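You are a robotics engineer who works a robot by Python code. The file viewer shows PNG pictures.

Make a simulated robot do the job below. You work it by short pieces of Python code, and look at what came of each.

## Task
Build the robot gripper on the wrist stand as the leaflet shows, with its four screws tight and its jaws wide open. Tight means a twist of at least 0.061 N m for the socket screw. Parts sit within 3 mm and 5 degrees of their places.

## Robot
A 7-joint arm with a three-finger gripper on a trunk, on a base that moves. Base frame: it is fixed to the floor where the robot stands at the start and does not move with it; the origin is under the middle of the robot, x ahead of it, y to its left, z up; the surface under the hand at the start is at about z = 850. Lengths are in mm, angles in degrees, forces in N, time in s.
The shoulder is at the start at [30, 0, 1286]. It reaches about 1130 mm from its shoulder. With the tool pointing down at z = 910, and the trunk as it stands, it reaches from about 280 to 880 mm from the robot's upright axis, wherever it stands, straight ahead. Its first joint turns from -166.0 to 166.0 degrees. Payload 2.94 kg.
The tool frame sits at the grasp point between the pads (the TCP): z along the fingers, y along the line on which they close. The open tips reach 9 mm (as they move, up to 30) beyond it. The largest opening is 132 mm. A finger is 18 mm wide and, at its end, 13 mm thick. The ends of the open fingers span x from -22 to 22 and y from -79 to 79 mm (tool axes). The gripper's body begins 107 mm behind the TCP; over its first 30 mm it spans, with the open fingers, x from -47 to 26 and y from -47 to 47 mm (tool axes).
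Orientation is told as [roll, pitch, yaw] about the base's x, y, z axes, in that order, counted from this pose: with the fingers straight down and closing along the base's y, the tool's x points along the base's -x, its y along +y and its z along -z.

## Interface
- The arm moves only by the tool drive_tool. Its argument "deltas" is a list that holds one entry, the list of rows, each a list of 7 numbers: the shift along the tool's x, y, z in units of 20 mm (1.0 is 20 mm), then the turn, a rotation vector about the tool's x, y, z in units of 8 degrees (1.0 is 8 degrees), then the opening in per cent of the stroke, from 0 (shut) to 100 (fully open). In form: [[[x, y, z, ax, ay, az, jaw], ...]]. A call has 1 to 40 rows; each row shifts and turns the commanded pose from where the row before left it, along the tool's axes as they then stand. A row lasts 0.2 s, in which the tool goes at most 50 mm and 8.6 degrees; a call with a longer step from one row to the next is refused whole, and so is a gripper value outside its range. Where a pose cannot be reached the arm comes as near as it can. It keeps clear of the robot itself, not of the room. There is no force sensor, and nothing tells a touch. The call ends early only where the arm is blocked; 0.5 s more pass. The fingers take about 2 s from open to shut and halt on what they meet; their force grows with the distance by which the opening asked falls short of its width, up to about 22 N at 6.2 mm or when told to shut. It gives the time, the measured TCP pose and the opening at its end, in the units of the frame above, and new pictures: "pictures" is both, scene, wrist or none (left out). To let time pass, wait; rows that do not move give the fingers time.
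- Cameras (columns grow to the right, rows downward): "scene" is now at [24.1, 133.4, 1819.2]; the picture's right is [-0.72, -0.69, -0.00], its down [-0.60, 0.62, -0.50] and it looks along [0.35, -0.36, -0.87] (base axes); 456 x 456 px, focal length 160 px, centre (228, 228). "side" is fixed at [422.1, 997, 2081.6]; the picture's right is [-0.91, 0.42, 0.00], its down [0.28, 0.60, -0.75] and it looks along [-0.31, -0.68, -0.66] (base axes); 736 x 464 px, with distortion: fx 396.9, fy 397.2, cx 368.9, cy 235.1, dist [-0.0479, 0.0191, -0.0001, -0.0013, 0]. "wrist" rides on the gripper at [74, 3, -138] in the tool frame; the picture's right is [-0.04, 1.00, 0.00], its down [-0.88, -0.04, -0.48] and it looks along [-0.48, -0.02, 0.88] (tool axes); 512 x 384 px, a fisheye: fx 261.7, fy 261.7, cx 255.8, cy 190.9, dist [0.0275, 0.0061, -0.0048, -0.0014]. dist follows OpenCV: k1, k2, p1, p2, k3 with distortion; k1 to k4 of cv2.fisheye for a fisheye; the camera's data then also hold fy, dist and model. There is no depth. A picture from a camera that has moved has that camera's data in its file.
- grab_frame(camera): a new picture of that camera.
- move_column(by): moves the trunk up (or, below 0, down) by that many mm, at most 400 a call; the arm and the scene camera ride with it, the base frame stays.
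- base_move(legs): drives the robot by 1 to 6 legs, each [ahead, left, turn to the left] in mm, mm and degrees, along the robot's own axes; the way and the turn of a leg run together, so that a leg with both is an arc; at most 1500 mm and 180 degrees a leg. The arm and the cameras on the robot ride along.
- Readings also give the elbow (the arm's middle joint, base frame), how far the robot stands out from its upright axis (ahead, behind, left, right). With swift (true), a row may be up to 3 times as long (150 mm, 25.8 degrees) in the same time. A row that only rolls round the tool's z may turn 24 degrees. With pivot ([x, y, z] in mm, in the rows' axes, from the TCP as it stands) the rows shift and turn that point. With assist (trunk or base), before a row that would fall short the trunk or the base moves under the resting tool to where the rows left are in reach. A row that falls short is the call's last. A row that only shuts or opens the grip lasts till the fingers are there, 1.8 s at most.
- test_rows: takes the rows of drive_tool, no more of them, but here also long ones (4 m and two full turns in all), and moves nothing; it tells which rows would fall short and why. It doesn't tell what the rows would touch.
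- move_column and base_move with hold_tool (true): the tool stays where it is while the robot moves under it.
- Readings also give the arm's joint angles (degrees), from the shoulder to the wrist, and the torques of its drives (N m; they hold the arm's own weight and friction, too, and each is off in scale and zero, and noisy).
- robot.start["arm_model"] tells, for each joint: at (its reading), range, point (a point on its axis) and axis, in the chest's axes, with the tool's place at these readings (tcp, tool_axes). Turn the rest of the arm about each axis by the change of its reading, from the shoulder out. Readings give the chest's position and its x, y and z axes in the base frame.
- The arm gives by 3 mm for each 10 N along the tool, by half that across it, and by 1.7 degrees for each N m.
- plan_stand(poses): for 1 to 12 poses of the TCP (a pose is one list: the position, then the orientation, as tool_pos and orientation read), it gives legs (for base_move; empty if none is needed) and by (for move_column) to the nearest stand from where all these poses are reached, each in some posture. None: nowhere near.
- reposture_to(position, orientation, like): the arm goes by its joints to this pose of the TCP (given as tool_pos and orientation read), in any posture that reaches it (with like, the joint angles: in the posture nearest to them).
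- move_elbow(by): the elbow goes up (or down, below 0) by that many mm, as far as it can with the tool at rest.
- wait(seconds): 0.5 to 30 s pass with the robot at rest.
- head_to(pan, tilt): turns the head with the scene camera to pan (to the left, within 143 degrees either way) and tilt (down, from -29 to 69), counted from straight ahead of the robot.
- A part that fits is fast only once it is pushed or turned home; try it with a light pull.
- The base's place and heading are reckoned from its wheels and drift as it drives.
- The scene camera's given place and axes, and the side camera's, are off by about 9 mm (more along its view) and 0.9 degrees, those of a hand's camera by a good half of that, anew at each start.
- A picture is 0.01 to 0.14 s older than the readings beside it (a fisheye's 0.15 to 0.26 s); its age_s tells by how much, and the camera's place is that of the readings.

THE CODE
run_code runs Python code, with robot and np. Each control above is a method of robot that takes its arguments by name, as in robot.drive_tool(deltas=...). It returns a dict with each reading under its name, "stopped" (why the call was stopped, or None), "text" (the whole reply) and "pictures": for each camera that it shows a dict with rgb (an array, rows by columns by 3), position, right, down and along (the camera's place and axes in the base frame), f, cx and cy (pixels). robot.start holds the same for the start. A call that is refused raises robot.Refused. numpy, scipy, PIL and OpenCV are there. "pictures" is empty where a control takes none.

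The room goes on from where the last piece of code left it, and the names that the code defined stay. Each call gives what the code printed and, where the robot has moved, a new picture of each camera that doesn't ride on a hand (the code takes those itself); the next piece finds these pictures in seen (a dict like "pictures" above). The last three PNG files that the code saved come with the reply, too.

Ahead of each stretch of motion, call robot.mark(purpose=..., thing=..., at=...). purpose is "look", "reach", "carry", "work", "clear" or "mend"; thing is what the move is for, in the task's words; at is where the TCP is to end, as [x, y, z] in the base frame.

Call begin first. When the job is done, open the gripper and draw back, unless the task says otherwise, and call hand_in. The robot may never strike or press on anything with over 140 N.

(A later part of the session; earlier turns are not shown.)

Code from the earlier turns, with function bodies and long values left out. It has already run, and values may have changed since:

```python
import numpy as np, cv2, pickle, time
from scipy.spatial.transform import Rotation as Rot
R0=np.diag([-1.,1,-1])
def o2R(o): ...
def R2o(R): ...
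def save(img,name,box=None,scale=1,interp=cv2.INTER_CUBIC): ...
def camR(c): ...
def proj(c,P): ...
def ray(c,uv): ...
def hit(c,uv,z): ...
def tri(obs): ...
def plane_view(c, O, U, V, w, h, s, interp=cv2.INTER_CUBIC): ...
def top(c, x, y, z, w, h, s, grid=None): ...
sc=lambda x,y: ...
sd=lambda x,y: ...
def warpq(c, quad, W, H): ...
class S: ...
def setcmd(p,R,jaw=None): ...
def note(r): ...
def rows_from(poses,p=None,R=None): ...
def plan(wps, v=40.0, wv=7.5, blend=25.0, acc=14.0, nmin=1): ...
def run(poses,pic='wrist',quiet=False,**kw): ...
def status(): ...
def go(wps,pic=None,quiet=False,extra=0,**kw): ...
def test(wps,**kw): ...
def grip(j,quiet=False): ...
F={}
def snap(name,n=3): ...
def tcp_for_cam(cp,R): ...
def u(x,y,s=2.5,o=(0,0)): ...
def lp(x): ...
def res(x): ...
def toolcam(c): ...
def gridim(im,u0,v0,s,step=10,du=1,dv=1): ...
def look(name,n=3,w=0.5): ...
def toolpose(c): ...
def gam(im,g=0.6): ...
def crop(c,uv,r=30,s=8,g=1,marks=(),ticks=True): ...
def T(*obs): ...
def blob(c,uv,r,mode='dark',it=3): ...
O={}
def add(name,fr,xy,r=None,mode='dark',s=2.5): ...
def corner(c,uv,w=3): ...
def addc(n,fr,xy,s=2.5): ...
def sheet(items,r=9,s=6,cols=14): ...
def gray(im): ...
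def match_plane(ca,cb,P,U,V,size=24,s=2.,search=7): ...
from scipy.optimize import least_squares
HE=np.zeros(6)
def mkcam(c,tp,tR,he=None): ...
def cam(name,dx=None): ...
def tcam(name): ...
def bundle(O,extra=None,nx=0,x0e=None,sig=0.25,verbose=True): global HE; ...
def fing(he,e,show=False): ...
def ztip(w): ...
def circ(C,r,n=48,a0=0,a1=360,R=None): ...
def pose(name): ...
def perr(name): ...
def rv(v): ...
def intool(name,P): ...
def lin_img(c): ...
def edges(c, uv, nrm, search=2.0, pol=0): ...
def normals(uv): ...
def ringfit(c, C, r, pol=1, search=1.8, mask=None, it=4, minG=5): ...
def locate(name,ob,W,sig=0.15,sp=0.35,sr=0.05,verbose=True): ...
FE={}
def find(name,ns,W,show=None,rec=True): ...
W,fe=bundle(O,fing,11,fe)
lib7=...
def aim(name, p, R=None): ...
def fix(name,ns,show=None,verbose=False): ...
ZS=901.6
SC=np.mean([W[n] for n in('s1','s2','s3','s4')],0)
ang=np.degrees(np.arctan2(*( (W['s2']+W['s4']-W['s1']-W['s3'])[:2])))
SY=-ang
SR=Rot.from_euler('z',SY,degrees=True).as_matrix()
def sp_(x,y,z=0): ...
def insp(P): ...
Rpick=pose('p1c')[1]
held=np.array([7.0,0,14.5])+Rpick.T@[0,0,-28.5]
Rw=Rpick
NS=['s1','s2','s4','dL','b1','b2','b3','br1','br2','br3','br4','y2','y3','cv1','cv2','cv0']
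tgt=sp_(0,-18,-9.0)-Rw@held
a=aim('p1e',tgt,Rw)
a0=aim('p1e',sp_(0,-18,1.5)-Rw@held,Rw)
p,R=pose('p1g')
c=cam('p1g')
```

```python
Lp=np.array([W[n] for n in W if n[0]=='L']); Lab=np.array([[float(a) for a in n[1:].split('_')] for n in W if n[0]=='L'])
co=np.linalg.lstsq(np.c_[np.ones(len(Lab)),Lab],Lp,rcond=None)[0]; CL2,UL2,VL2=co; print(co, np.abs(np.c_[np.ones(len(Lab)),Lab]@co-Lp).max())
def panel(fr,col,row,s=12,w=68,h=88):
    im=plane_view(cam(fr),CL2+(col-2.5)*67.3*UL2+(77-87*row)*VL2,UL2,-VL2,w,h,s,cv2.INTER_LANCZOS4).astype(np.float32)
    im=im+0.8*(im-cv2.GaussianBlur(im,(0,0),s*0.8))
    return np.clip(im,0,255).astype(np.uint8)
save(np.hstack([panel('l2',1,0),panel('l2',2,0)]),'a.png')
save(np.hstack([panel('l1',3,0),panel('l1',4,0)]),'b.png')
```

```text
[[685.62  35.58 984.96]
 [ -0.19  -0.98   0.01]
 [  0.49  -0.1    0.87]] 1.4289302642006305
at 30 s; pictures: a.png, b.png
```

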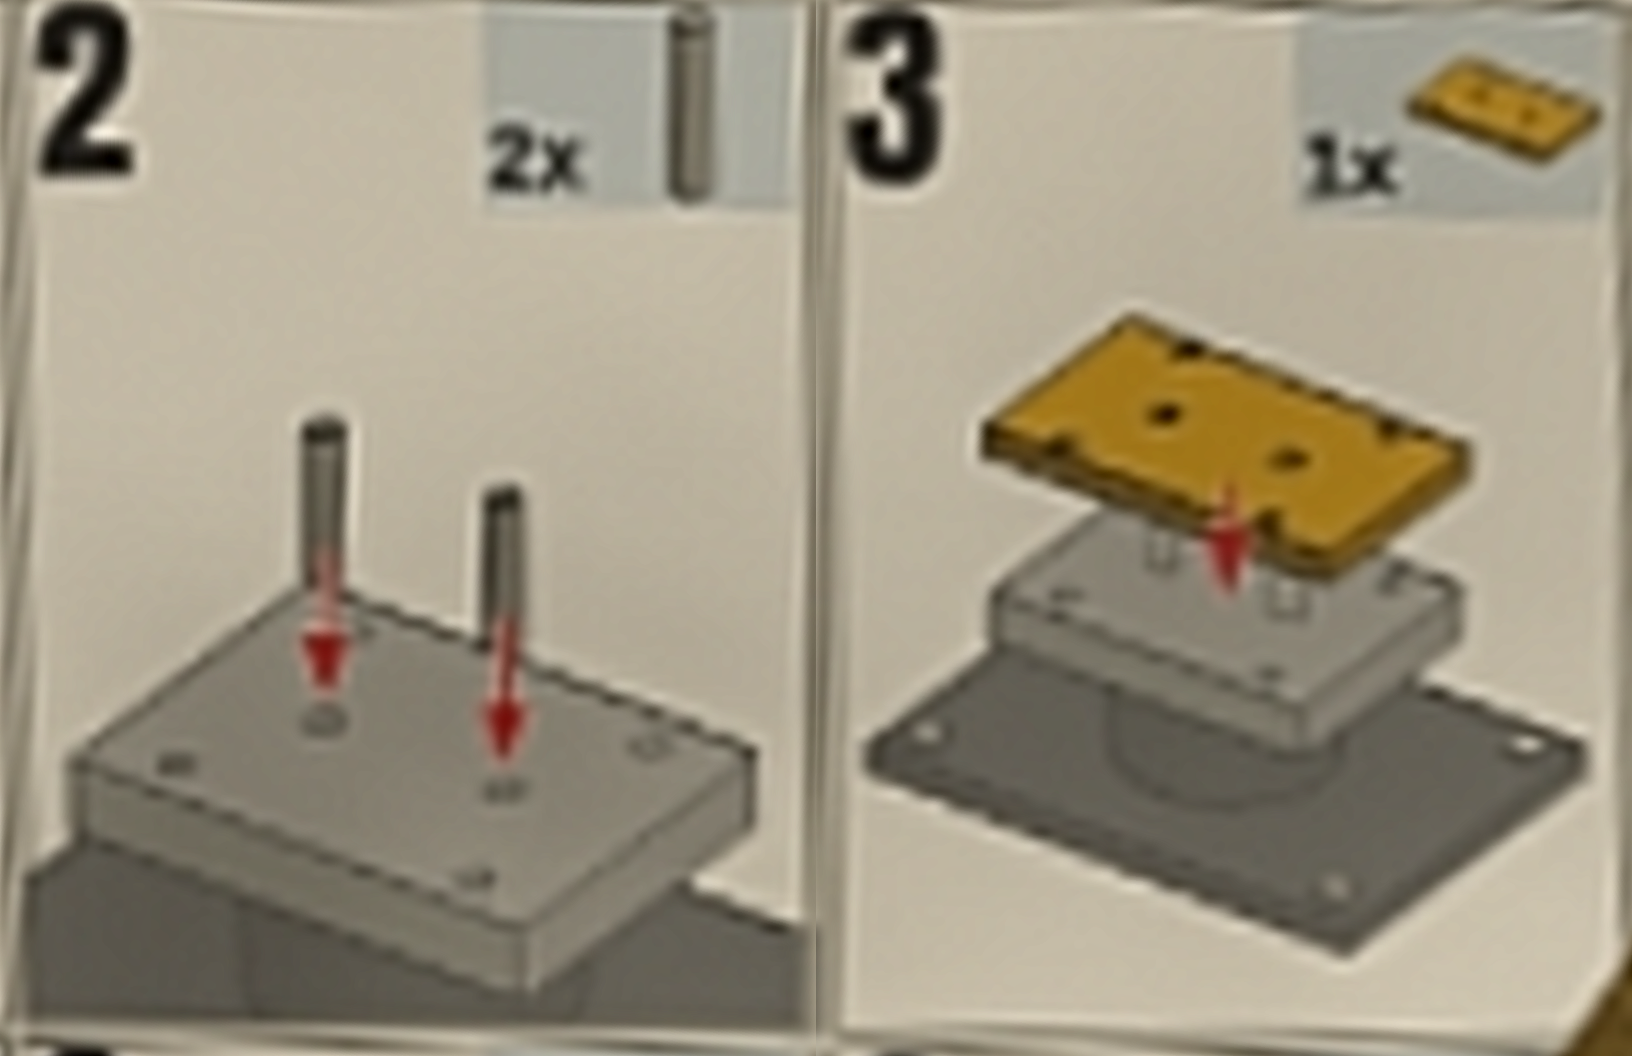

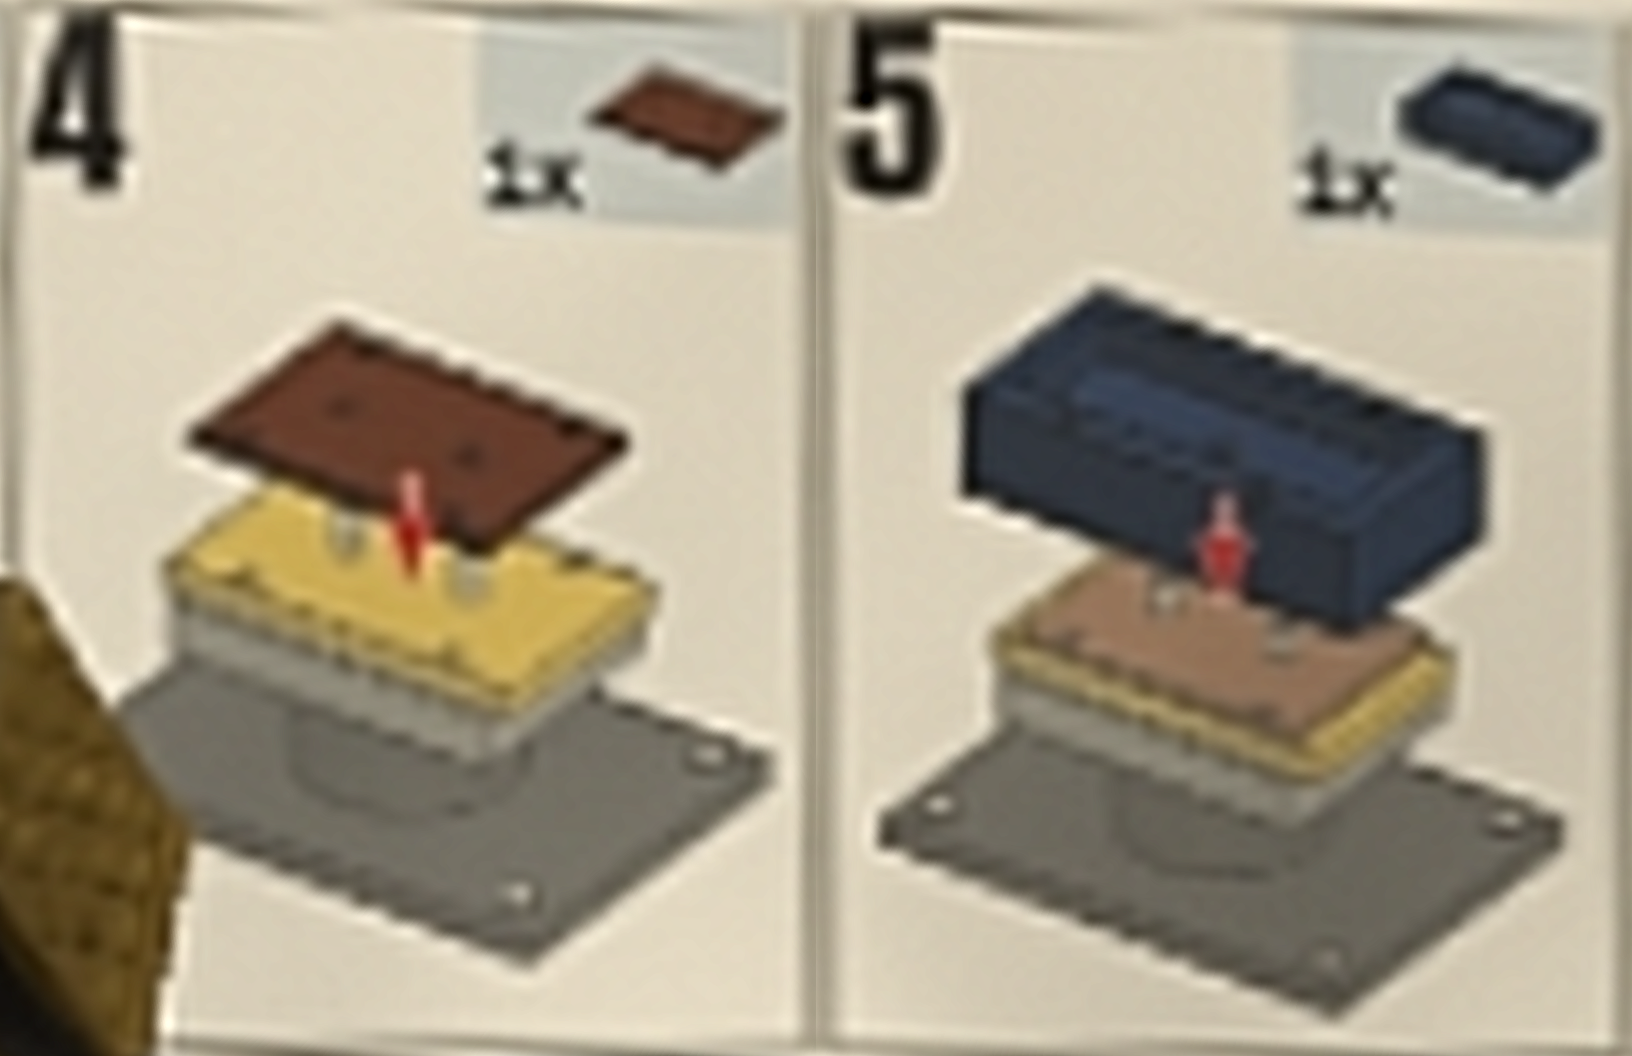

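```python
robot.mark(purpose='clear',thing='dowel pin',at=list(S.mp+[0,0,30]))
p=S.p+[0,0,5]
run([(p,S.R,0),(p,S.R,10)],pic=None,quiet=True)
pin2=W['pin2'].copy(); RB=o2R([0,0,-11.4])
pg=pin2-RB@np.array([6.5,0,0]); pg[2]=907.0
robot.mark(purpose='reach',thing='dowel pin',at=list(pg))
a=aim('p1b',pg,RB)
go([(p+[0,0,35],None),(a[0]+[0,0,62],a[1]),(a[0]+[0,0,22],None)],v=36,acc=9,blend=18,extra=1)
look('p2a')
def blockfix(f):
    c=cam(f); ob={}
    for n in('k1','k2'): ob[n]=corner(c,proj(c,W[n]))
    g=blob(c,proj(c,W['gear']),4.5,'dark'); 
    if g is not None and 'gear' in W: ob['gear']=g
    locate(f,ob,W,sig=0.25)
    for n in ob: O[n][f]=ob[n]
blockfix('p2a'); print(perr('p2a'),intool('p2a',pin2))
c=cam('p2a')
save(crop(c,(256,160),30,14,0.8,[proj(c,circ(pin2,3)),proj(c,circ([*pin2[:2],875],3))]),'a.png')
```

```text
t 34.6 pos [487.4, -526.2, 929.7] ori [0.2, -0.2, -11.0] w 12.6 err [-0.5 -0.   2.6] [0.04 0.03 0.25] 
  q [49.1, 39.8, 37.6, 57.8, 0.3, 44.4, -38.3] tq [-0.04, -37.95, -22.47, -10.99, -0.15, -0.04, -0.02] chest z 1284.1
p2a dx [ 0.59 -0.3   0.08 -0.01 -0.01 -0.02] res {'k1': 0.17, 'k2': 0.22, 'gear': 0.08}
(array([-0.4 ,  0.09,  2.27]), array([0.07, 0.13, 0.17])) [ 5.94 -0.02 36.43]
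at 35 s; pictures: scene, side, a.png
```

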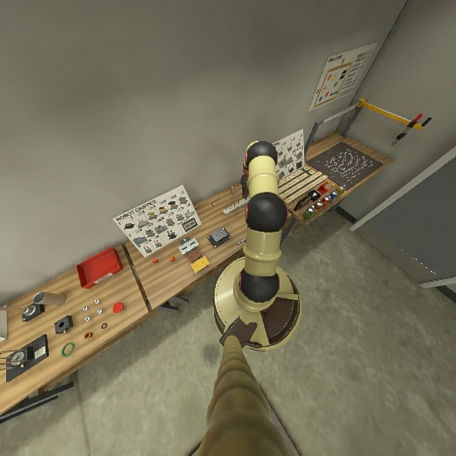

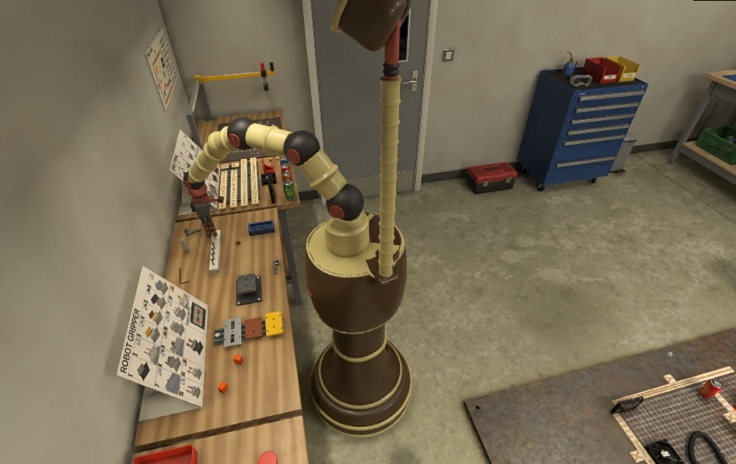

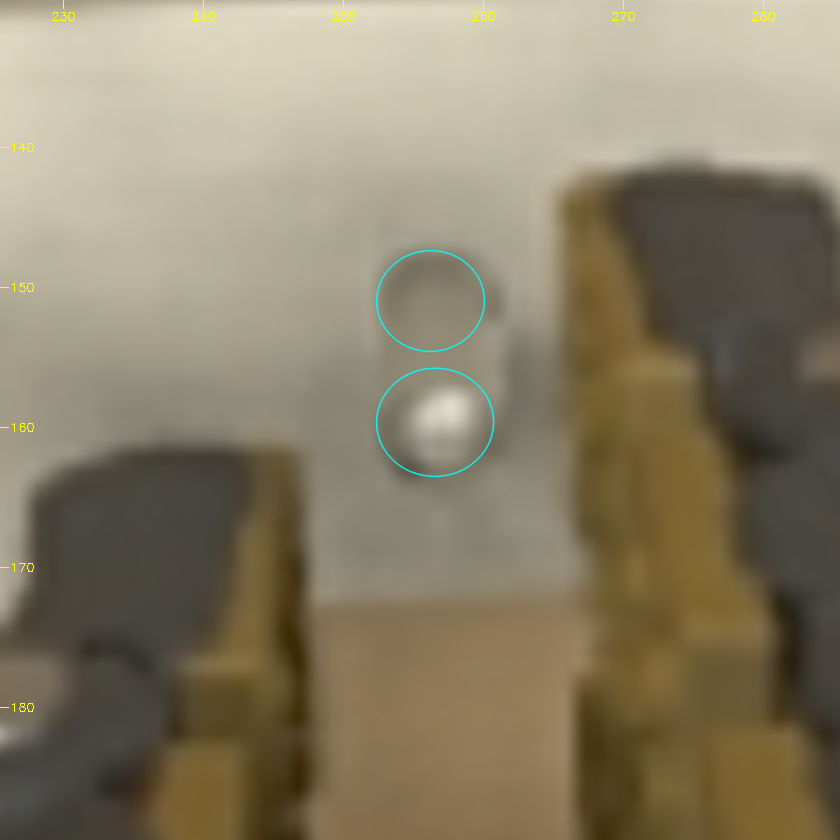

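```python
pin2=hit(cam('p2a'),(257.0,159.8),893); print(pin2)
pg=pin2-RB@np.array([6.5,0,0]); pg[2]=907.0
a=aim('p2a',pg,RB)
run(plan([a],v=10,acc=5)+[(a[0],a[1],10),(a[0],a[1],0)],pic=None)
look('p2b'); blockfix('p2b'); print(perr('p2b'),intool('p2b',pin2),S.w)
c=cam('p2b')
save(crop(c,(256,160),25,18,0.8,[proj(c,circ(pin2,3)),proj(c,circ([*pin2[:2],875],3))]),'a.png')
```

```text
[ 481.92 -524.55  893.  ]
t 36.9 pos [489.3, -524.3, 906.2] ori [-0.1, -0.4, -11.7] w 5.9 err [0.6 1.6 1.5] [-0.11 -0.24 -0.13] 
  q [49.1, 41.7, 38.0, 57.1, 0.3, 42.5, -37.7] tq [0.08, -37.62, -22.38, -11.75, 0.03, -0.03, -0.09] chest z 1284.1
p2b dx [-0.13 -0.9   0.22 -0.01  0.    0.02] res {'k1': 0.32, 'k2': 0.07, 'gear': 0.14}
(array([-0.72,  1.  ,  1.72]), array([-0.06, -0.2 , -0.07])) [ 6.09 -0.84 13.41] 5.9
at 37 s; pictures: scene, side, a.png
```

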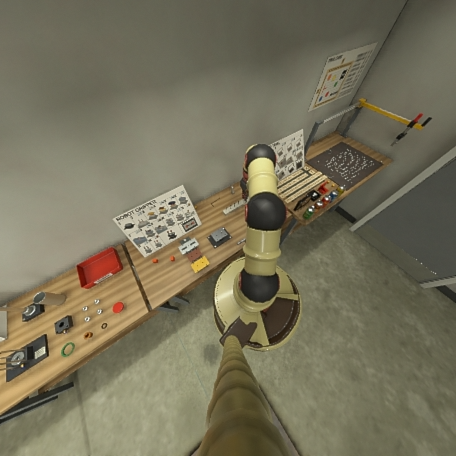

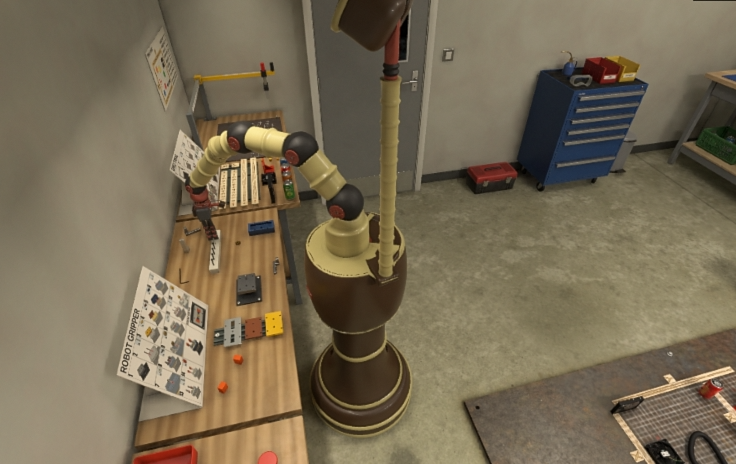

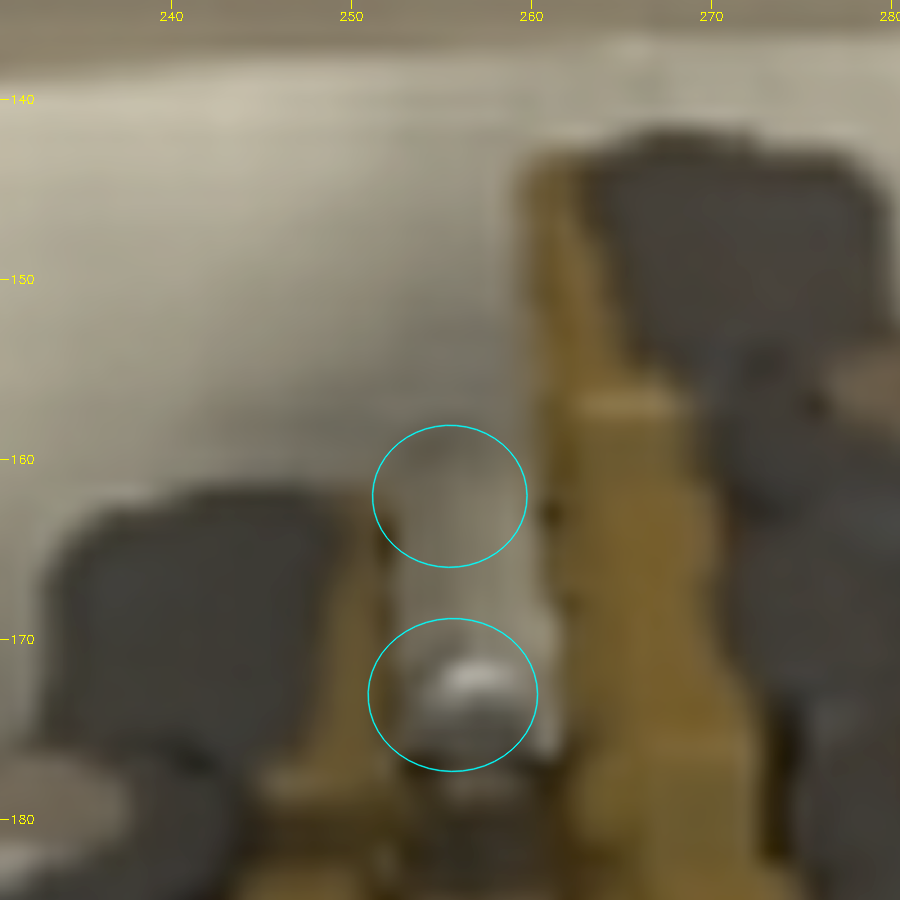

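```python
Rw=pose('p2b')[1]; top2=np.array([6.05,0,13.4]); held=top2+Rw.T@[0,0,-29]
pg=sp_(0,18,6)-Rw@held
robot.mark(purpose='carry',thing='dowel pin',at=list(pg-[0,0,15]))
a=aim('p1e',pg,Rw); p=S.p.copy()
go([(p+[0,0,22],None),(p+[-15,10,72],None),(a[0]+[0,0,32],a[1]),(a[0],None)],v=36,acc=9,blend=14,extra=1)
look('p2c'); NS=['s1','s2','s3','b1','b2','b4','br1','br2','br3','br4','y2','y3','cv1','cv2','cv0']
fix('p2c',NS); p,R=pose('p2c'); print('tip',insp(p+R@held))
c=cam('p2c')
save(crop(c,(256,160),25,18,0.8,[proj(c,circ(sp_(0,18),3.2)),proj(tcam('p2c'),circ(top2,3)),proj(tcam('p2c'),circ(held,3))]),'a.png')
save(crop(c,(240,150),70,7,0.8,[proj(c,circ(sp_(0,-18,20),3))]),'b.png')
```

```text
t 41.5 pos [421.3, -152.3, 948.5] ori [-0.1, -0.4, -11.7] w 5.9 err [-0.1  0.8  0.3] [ 0.1  -0.07 -0.05] 
  q [21.4, 2.3, 55.6, 100.1, 0.1, 21.4, -9.9] tq [-0.03, -20.43, -18.99, -7.7, -0.1, 0.0, 0.05] chest z 1280.8
p2c fix n 14 max res 0.34 dx [-0.62  0.34  0.44  0.04  0.02  0.05] pose [ 420.76 -151.73  950.14] [ -0.03  -0.35 -11.62] err [-0.69  1.39  1.89] [ 0.17 -0.04  0.03]
tip [ 0.78 18.03  6.1 ]
at 42 s; pictures: scene, side, a.png, b.png
```

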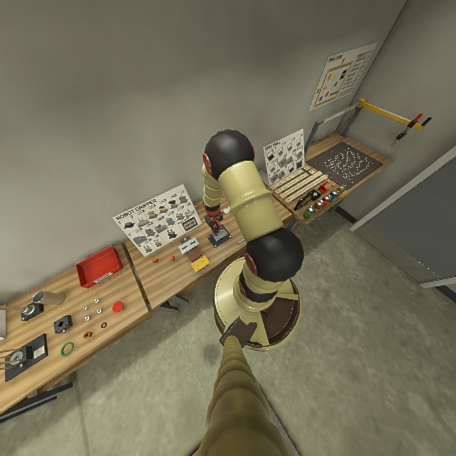

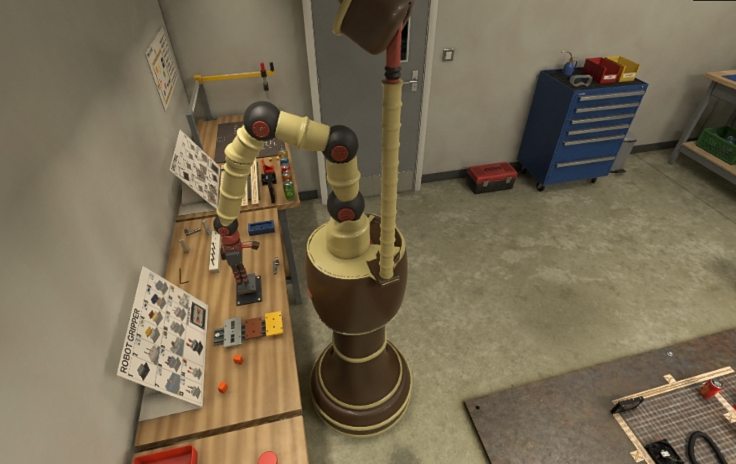

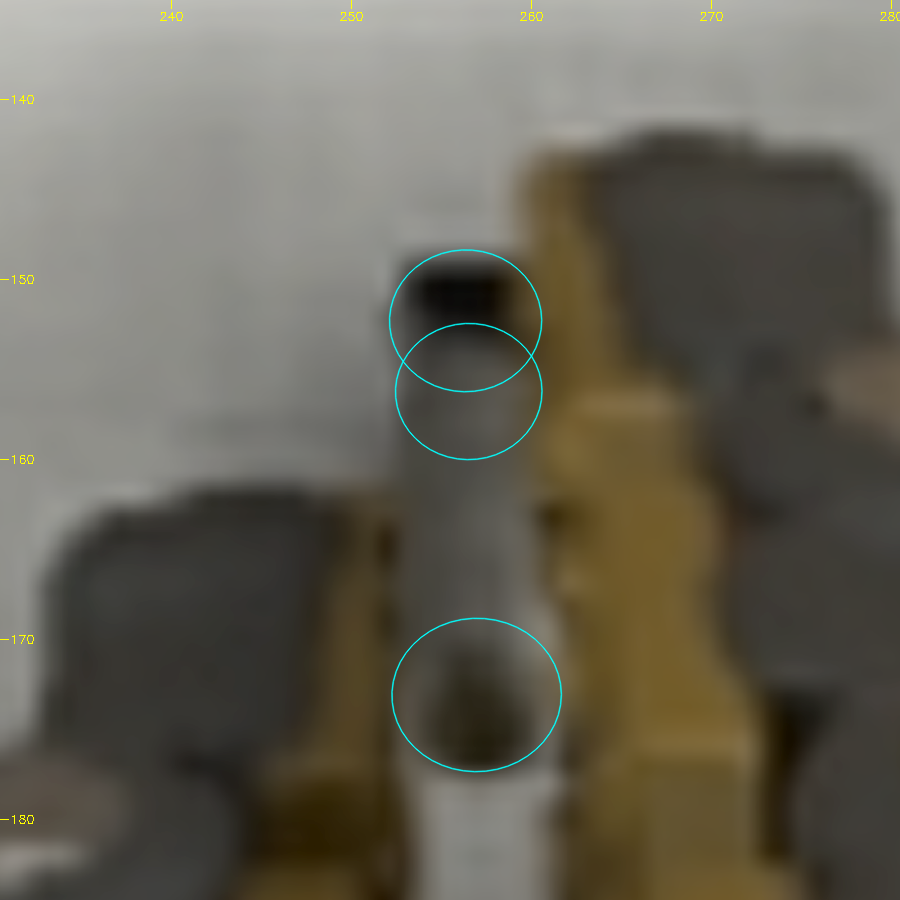

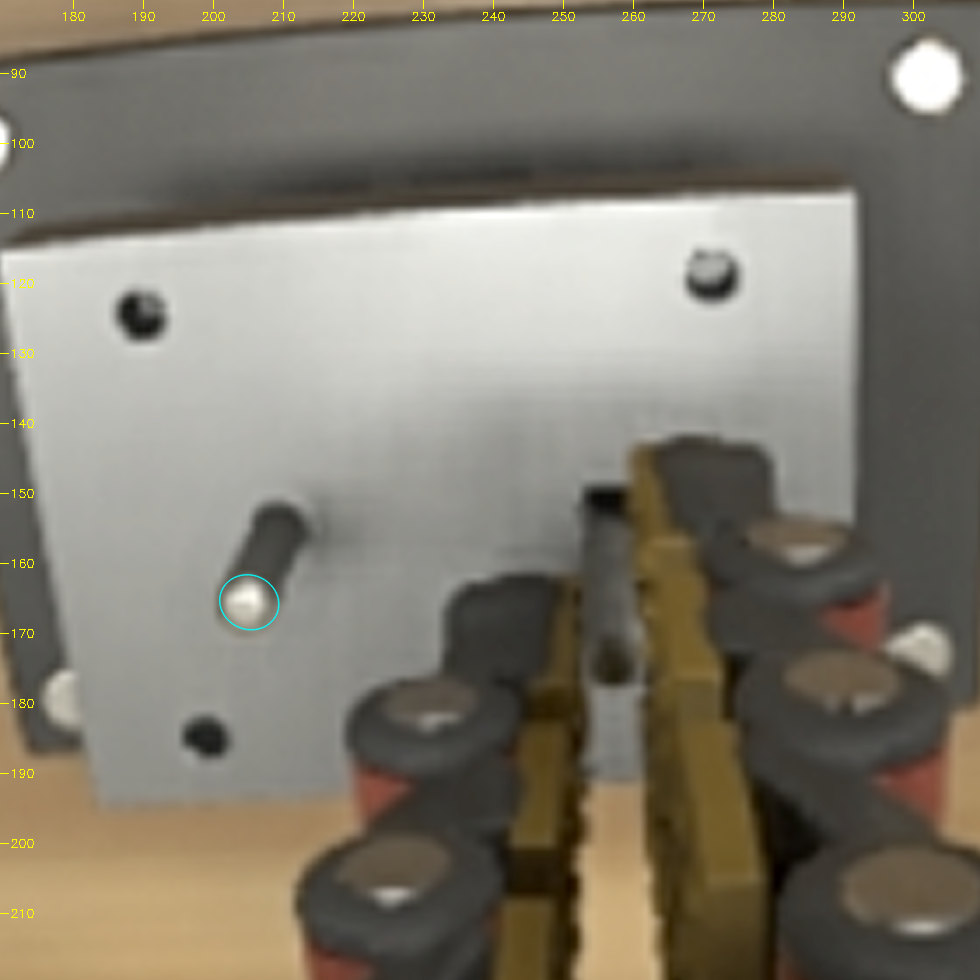

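```python
a0=aim('p2c',sp_(-0.1,18,2)-Rw@held,Rw); a1=aim('p2c',sp_(-0.1,18,-13.5)-Rw@held,Rw)
go([a0,a1],v=3,acc=2,blend=0,extra=1)
look('p2d'); fix('p2d',NS); p,R=pose('p2d'); print('tip',insp(p+R@held),'top',insp(p+R@top2))
c=cam('p2d')
save(crop(c,(236,160),45,11,0.8,[proj(c,circ(sp_(0,18),3.2)),proj(tcam('p2d'),circ(top2,3)),proj(c,circ(sp_(0,-18,20),3))]),'a.png')
```

```text
t 43.8 pos [422.0, -151.5, 934.2] ori [-0.1, -0.4, -11.7] w 5.9 err [1.4 1.5 5.6] [ 0.12 -0.08 -0.03] 
  q [21.4, 4.3, 56.5, 98.9, 0.2, 19.8, -10.0] tq [-0.3, -16.75, -14.97, -6.36, -0.25, -0.39, 0.02] chest z 1278.9
p2d fix n 14 max res 0.20 dx [-1.31  0.11  0.39  0.05  0.01  0.04] pose [ 420.4  -151.62  934.15] [ -0.02  -0.3  -11.66] err [-0.18  1.35  5.51] [0.22 0.   0.01]
tip [ 0.37 18.08 -9.88] top [ 0.39 18.06 19.12]
at 44 s; pictures: scene, side, a.png
```

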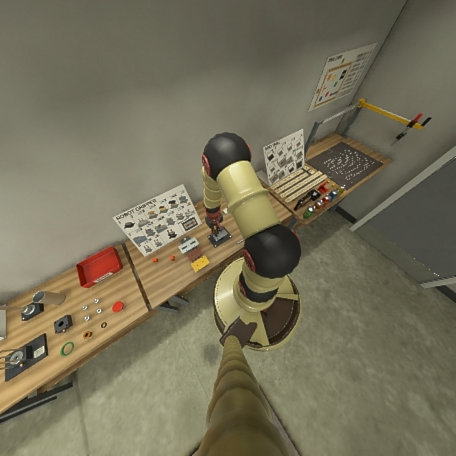

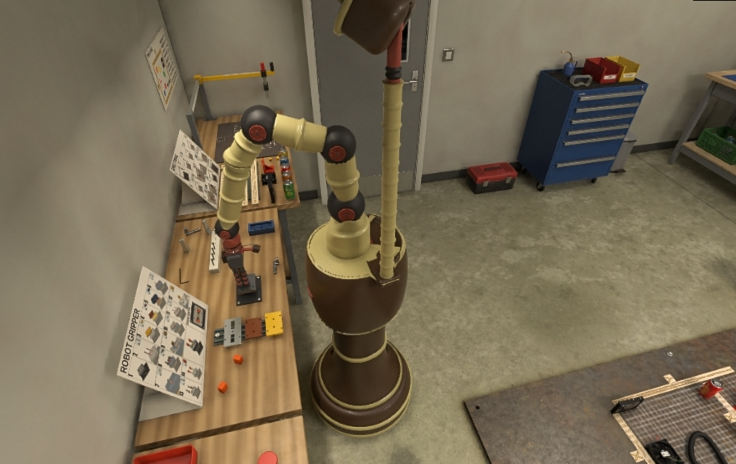

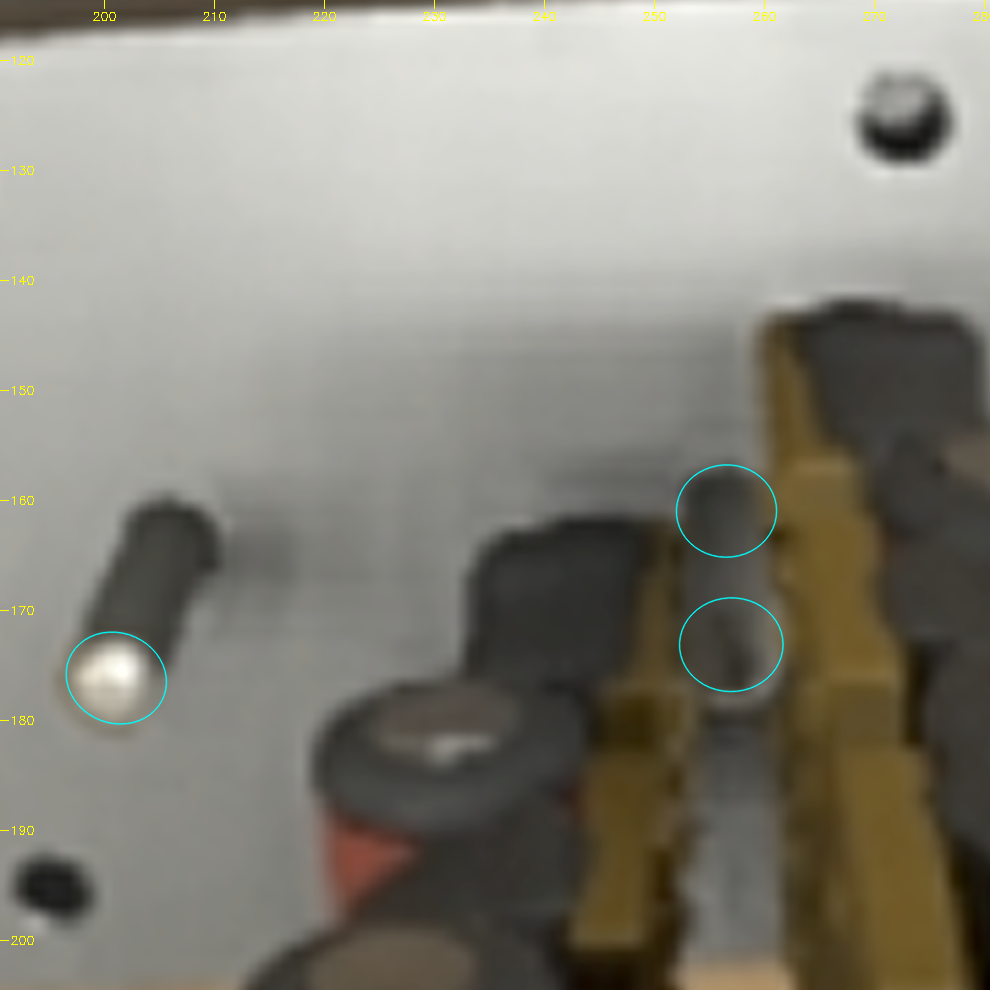

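```python
lib8=r'''
def seg(A,B,step=2.,trim=1.5):
    A=np.asarray(A,float);B=np.asarray(B,float); L=np.linalg.norm(B-A); n=max(3,int(L/step))
    return A+np.linspace(trim/L,1-trim/L,n)[:,None]*(B-A)
def segn(A,B,n,trim=0.04):
    A=np.asarray(A,float);B=np.asarray(B,float)
    return A+np.linspace(trim,1-trim,n)[:,None]*(B-A)
def rect(w,l,z=0,cx=0,cy=0,n=24):
    c=np.array([[-w/2+cx,-l/2+cy,z],[w/2+cx,-l/2+cy,z],[w/2+cx,l/2+cy,z],[-w/2+cx,l/2+cy,z]])
    return [segn(c[i],c[(i+1)%4],n) for i in range(4)]
def Rz(a): return Rot.from_euler('z',a,degrees=True).as_matrix()
def place(curves,p,R): return [q@R.T+p for q in curves]
def fmask(c):
    # the hand's own pixels
    w=c['w']; tc=mkcam(c,np.zeros(3),np.eye(3)); m=np.zeros((384,512),np.uint8); zt=ztip(w); h=w/2
    def box(P):
        q=cv2.convexHull(proj(tc,np.array(P,float)).astype(np.float32)); cv2.fillConvexPoly(m,np.round(q).astype(np.int32),1)
    for sg,xs in((-1,(0,)),(1,(-13,13))):
        for x in xs:
            box([[x+a,sg*(h+b),zt+z] for a in(-9.5,9.5) for b,z in((-.3,.5),(13,2),(-.3,-30),(15,-30))])
            box([[x+a,sg*(h+b),zt+z] for a in(-12,12) for b,z in((0,-24),(20,-22),(1,-90),(23,-90))])
            box([[x+a,y,z] for a in(-12,12) for y,z in((sg*(h+2),zt-80),(sg*(h+23),zt-80),(sg*20,-112),(sg*45,-112))])
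    m[330:]=1
    return cv2.dilate(m,np.ones((3,3),np.uint8))
def fit(model,x0,cams,sig=None,searches=(4,2.5,1.5,1.2),minG=6,usemask=True,masks=None,scale=0.25,verbose=True):
    # model(x,k) -> list of 3D polylines (or (polyline,pol)) for camera k; sig: prior sd round x0
    x=np.array(x0,float); x0=x.copy(); sig=np.full(len(x),1e3) if sig is None else np.array(sig,float)
    for c in cams: lin_img(c)
    M=masks or [fmask(c) if usemask else np.zeros((384,512),np.uint8) for c in cams]
    unp=lambda L:[(a if isinstance(a,tuple) else (a,0)) for a in L]
    for se in searches:
        D=[]
        for k,c in enumerate(cams):
            T_=[];N_=[];K_=[]
            for q,pol in unp(model(x,k)):
                uv=proj(c,q); n=normals(uv); d,g=edges(c,uv,n,se,pol)
                iu=np.round(uv).astype(int); ins=(iu[:,0]>3)&(iu[:,0]<508)&(iu[:,1]>3)&(iu[:,1]<380)&(np.hypot(uv[:,0]-256,uv[:,1]-191)<292)
                ok=ins&(g>minG); ok[ins]&=M[k][iu[ins,1],iu[ins,0]]==0
                T_.append(uv+d[:,None]*n); N_.append(n); K_.append(ok)
            D.append((np.vstack(T_),np.vstack(N_),np.concatenate(K_)))
        def raw(x):
            return np.concatenate([(((proj(c,np.vstack([q for q,_ in unp(model(x,k))]))-D[k][0])*D[k][1]).sum(1))[D[k][2]] for k,c in enumerate(cams)])
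        sc_=max(scale,se/4 if se>1.6 else 0)
        def fun(x):
            e=raw(x)/sc_; return np.r_[np.sign(e)*np.sqrt(np.log1p(e*e)),(x-x0)/sig]
        o=least_squares(fun,x,max_nfev=30); x=o.x
    e=raw(x)
    try: sd=np.sqrt(np.diag(np.linalg.inv(o.jac.T@o.jac)))
    except Exception: sd=None
    if verbose: print('fit',x,'sd',sd,'n',len(e),'inl %.2f'%np.mean(np.abs(e)<0.5),'med %.2f'%np.median(np.abs(e)))
    return x
def over(c,curves,uv=None,r=None,s=None,g=0.8,size=800):
    L=[proj(c,q[0] if isinstance(q,tuple) else q) for q in curves]; A=np.vstack(L)
    if uv is None: uv=(A.min(0)+A.max(0))/2
    if r is None: r=int((A.max(0)-A.min(0)).max()/2+8)
    im=crop(c,uv,r,s or max(1,int(np.ceil(size/(2*r)))),g,L)
    return cv2.resize(im,(size,size),interpolation=cv2.INTER_AREA) if s is None else im
SH=[(a,b) for a in(-25.2,25.2) for b in(-30,30)]
def m_plate(w,l,rd=3.25,rs=2.7,z=0):
    return rect(w,l,z)+[(circ([0,b,z],rd,16),1) for b in(-18,18)]+[(circ([a,b,z],rs,16),1) for a,b in SH]
def put(L,p,R): return [((q[0]@R.T+p,q[1]) if isinstance(q,tuple) else q@R.T+p) for q in L]
def nopol(L): return [q[0] if isinstance(q,tuple) else q for q in L]
'''
open('lib8.py','w').write(lib8); exec(lib8)
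W,fe=bundle(O,fing,11,fe,verbose=False); print(HE,fe); print({n:W[n] for n in('dR','dL','s1','s2','s3','s4','y2','y3')})
fr=['m1','m3','p1d','p1e','p2c']; cams=[cam(f) for f in fr]
my=lambda x,k=0: put(nopol(m_plate(x[4],x[5])),x[:3],Rz(x[3]))
xy=fit(my,[362,44,870,-11.4,62,100],cams)
xb=fit(my,[435,30,866,-11.4,60,90],cams+[cam('m2')])
save(np.hstack([over(cam('p1d'),my(xy)),over(cam('m2'),my(xb))]),'a.png')
im=F['p1d']['rgb'].copy(); im[fmask(F['p1d'])>0]//=2; im2=F['m1']['rgb'].copy(); im2[fmask(F['m1'])>0]//=2; save(np.hstack([im,im2]),'b.png')
```

```text
[ 2.93 -2.    0.76 -0.55 -0.6   0.32] [ 7.52 25.89 27.68 26.37  8.88 13.05  0.55 -0.19 -0.11  0.29 -0.27]
{'dR': array([ 407.43, -185.73,  901.25]), 'dL': array([ 414.55, -150.38,  901.62]), 's1': array([ 380.36, -192.22,  901.37]), 's2': array([ 392.22, -133.6 ,  901.47]), 's3': array([ 429.74, -202.32,  901.61]), 's4': array([ 441.61, -143.64,  901.91]), 'y2': array([366.36,  62.8 , 869.96]), 'y3': array([381.53,  11.02, 869.83])}
fit [362.81  45.49 869.65 -11.38  59.89  99.93] sd [0.02 0.11 0.12 0.03 0.05 0.07] n 828 inl 1.00 med 0.08
fit [435.95  30.42 866.13 -11.42  59.84  85.95] sd [0.02 0.03 0.04 0.03 0.04 0.05] n 1103 inl 0.97 med 0.12
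at 44 s; pictures: a.png, b.png
```

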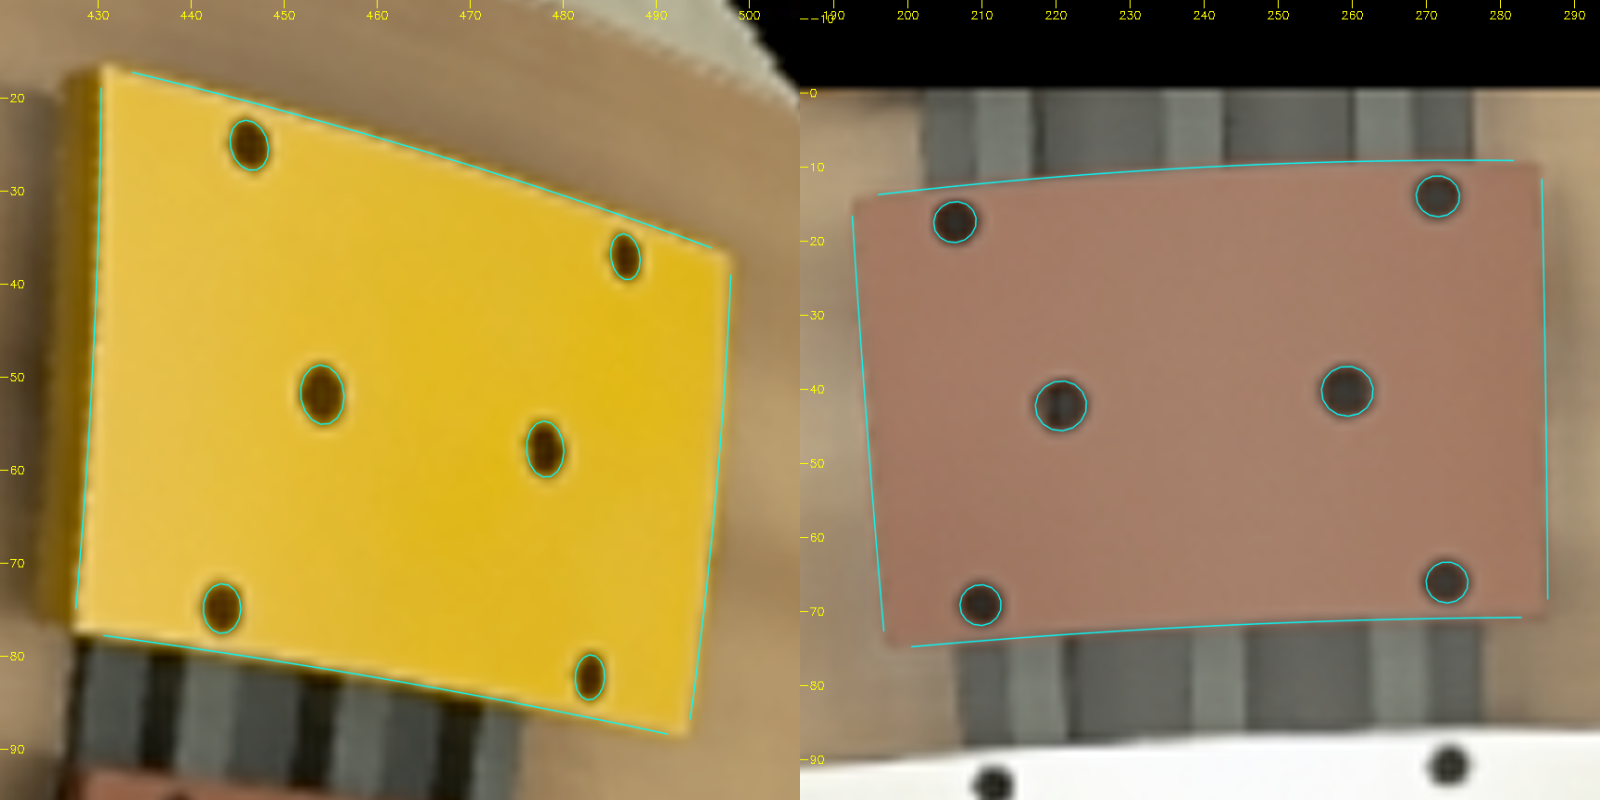

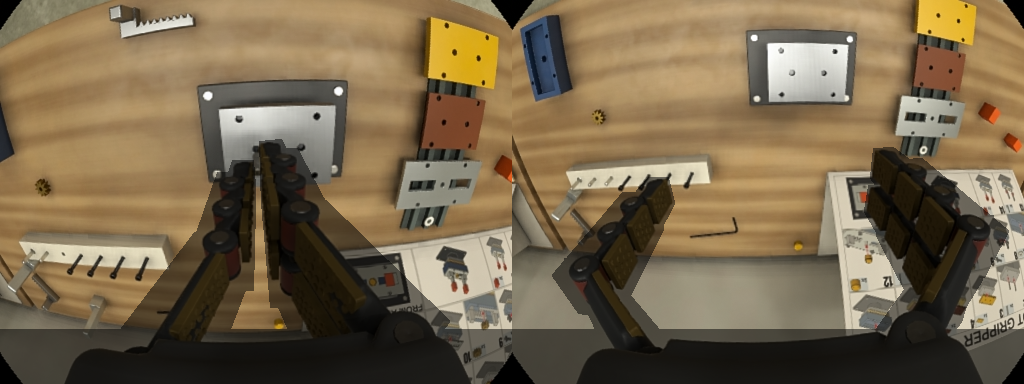

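```python
def upd_stand():
    global SC,SY,SR,ZS
    SC=np.mean([W[n] for n in('s1','s2','s3','s4')],0); SY=-np.degrees(np.arctan2(*((W['s2']+W['s4']-W['s1']-W['s3'])[:2]))); SR=Rz(SY); ZS=SC[2]; print('stand',SC,SY)
upd_stand()
robot.mark(purpose='clear',thing='dowel pin',at=list(S.mp+[0,0,30]))
p=S.p+[0,0,3.5]
run([(p,S.R,0),(p,S.R,10)],pic=None,quiet=True)
RY=o2R([0,0,xy[3]]); pg=np.array([xy[0],xy[1],878.5])
robot.mark(purpose='reach',thing='yellow plate',at=list(pg))
a=aim('p2c',pg,RY)
go([(p+[0,0,30],None),(a[0]+[0,0,75],a[1],88),(a[0]+[0,0,28],None)],v=28,acc=8,blend=18,extra=1)
look('ya'); NP=['br1','br2','br3','br4','y2','y3','cv1','cv2','cv0','b2','b4','s2']
fix('ya',['br3','br4','y2','y3','b2','s2','s4']); 
x=fit(my,xy,[cam('ya')],sig=[9,9,.1,9,.01,.01]); print(intool('ya',x[:3]),S.w)
save(over(cam('ya'),my(x),size=900),'a.png'); save(F['ya']['rgb'],'b.png',None,2)
```

```text
stand [ 410.98 -167.94  901.59] -11.433919254345103
t 49.0 pos [362.1, 44.2, 905.2] ori [-0.5, 0.2, -11.5] w 116.0 err [-0.9  0.1  0.5] [-0.29  0.25 -0.1 ] 
  q [-7.9, -0.5, 62.1, 107.7, -2.0, 10.7, 21.4] tq [0.61, -16.79, -16.25, -4.89, 0.0, -0.23, -0.08] chest z 1279.7
ya fix n 6 max res 0.76 dx [ 0.96 -0.31  0.14 -0.02 -0.02  0.03] pose [362.36  44.6  905.8 ] [ -0.49   0.14 -11.6 ] err [-0.66  0.52  1.14] [-0.28  0.19 -0.19]
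fit [362.9   45.28 869.48 -11.4   59.89  99.93] sd [0.04 0.03 0.07 0.04 0.01 0.01] n 192 inl 1.00 med 0.15
[-0.48  1.08 36.32] 116.0
at 49 s; pictures: scene, side, a.png, b.png
```

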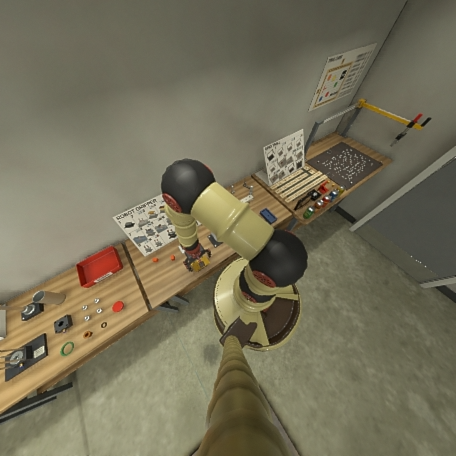

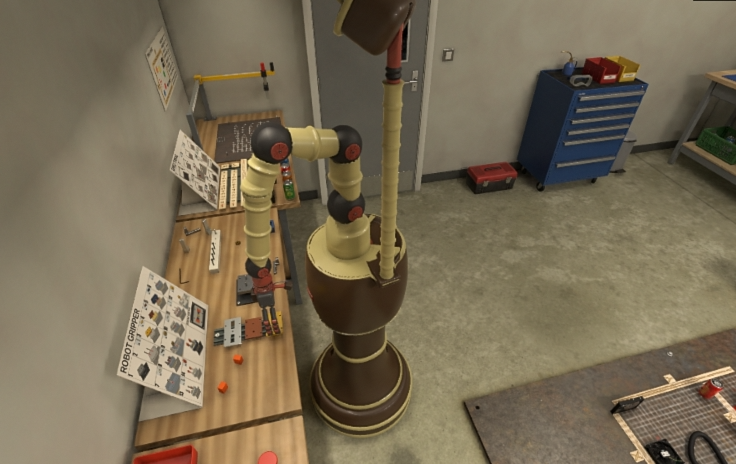

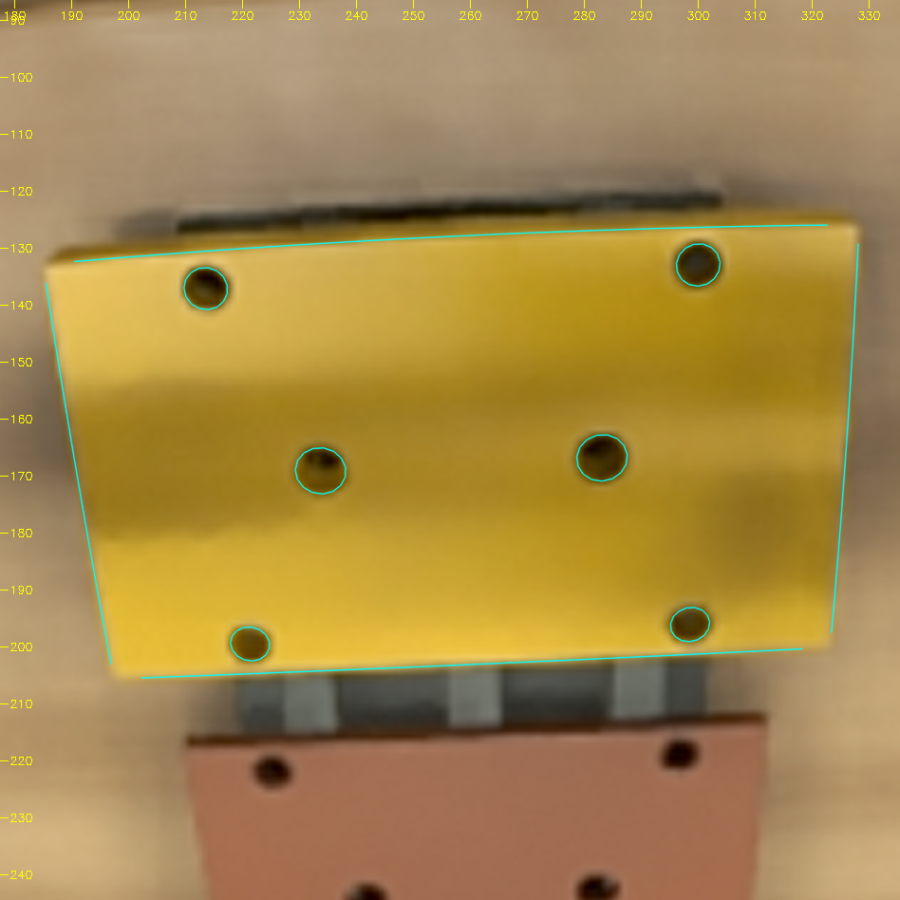

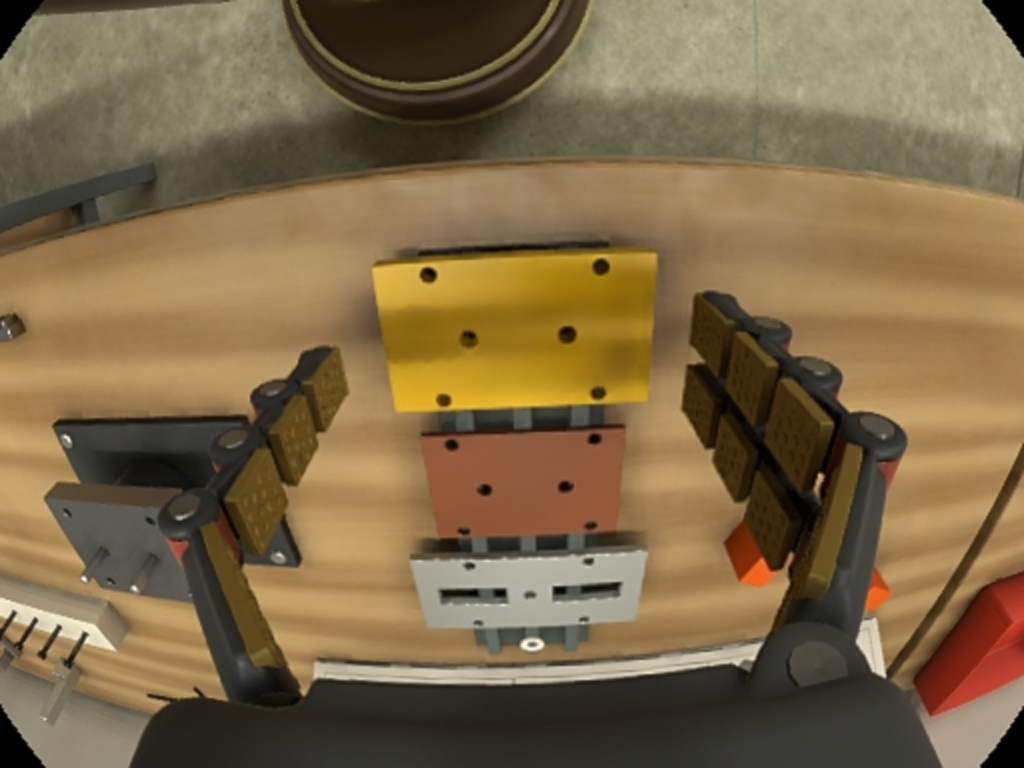

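```python
pg=np.array([x[0],x[1],878.5]); RY=o2R([0,0,x[3]]); xy=x.copy()
a=aim('ya',pg,RY)
run(plan([a],v=12,acc=5)+[(a[0],a[1],88),(a[0],a[1],0)],pic=None)
look('yb'); fix('yb',['br3','br4','br1','br2','b2','cv0']); print(S.w)
def tpose(x): return x[:3],rv([x[3],x[4],0])@Rz(x[5])@R0.T   # part frame in tool: z up, like the base
def mheld(M): return lambda x,k=0: put(M,*tpose(x))
def guess(fr,p,yaw):
    P,R=pose(fr); Rt=R.T@Rz(yaw)@R0; e=Rot.from_matrix(Rt).as_euler('zxy',degrees=True)
    return np.r_[R.T@(np.asarray(p)-P),e[1],e[2],e[0]]
MY=nopol(m_plate(60,100))
g=guess('yb',xy[:3],xy[3]); print(g)
hy=fit(mheld(MY),g,[tcam('yb')],sig=[3,3,1,1,1,2])
save(over(tcam('yb'),mheld(MY)(hy),size=900),'a.png')
```

```text
t 52.4 pos [361.8, 45.0, 879.1] ori [0.0, -0.4, -10.9] w 99.8 err [-1.8  0.2  1.7] [-0.36 -0.2   0.3 ] 
  q [-7.6, 3.2, 63.9, 105.2, -0.4, 7.2, 19.0] tq [0.47, -18.37, -14.64, -3.74, 0.19, 0.03, -0.18] chest z 1279.7
yb fix n 6 max res 0.20 dx [ 0.71 -0.54  0.06 -0.02  0.03  0.02] pose [362.76  44.79 878.95] [  0.    -0.26 -11.  ] err [-0.8   0.02  1.58] [-0.33 -0.06  0.21]
99.8
[-0.    0.51  9.47  0.    0.26  0.4 ]
fit [ 0.46 -0.13  9.33 -0.15 -0.09  0.4 ] sd [0.06 0.04 0.12 0.14 0.12 0.07] n 159 inl 0.99 med 0.13
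at 53 s; pictures: scene, side, a.png
```

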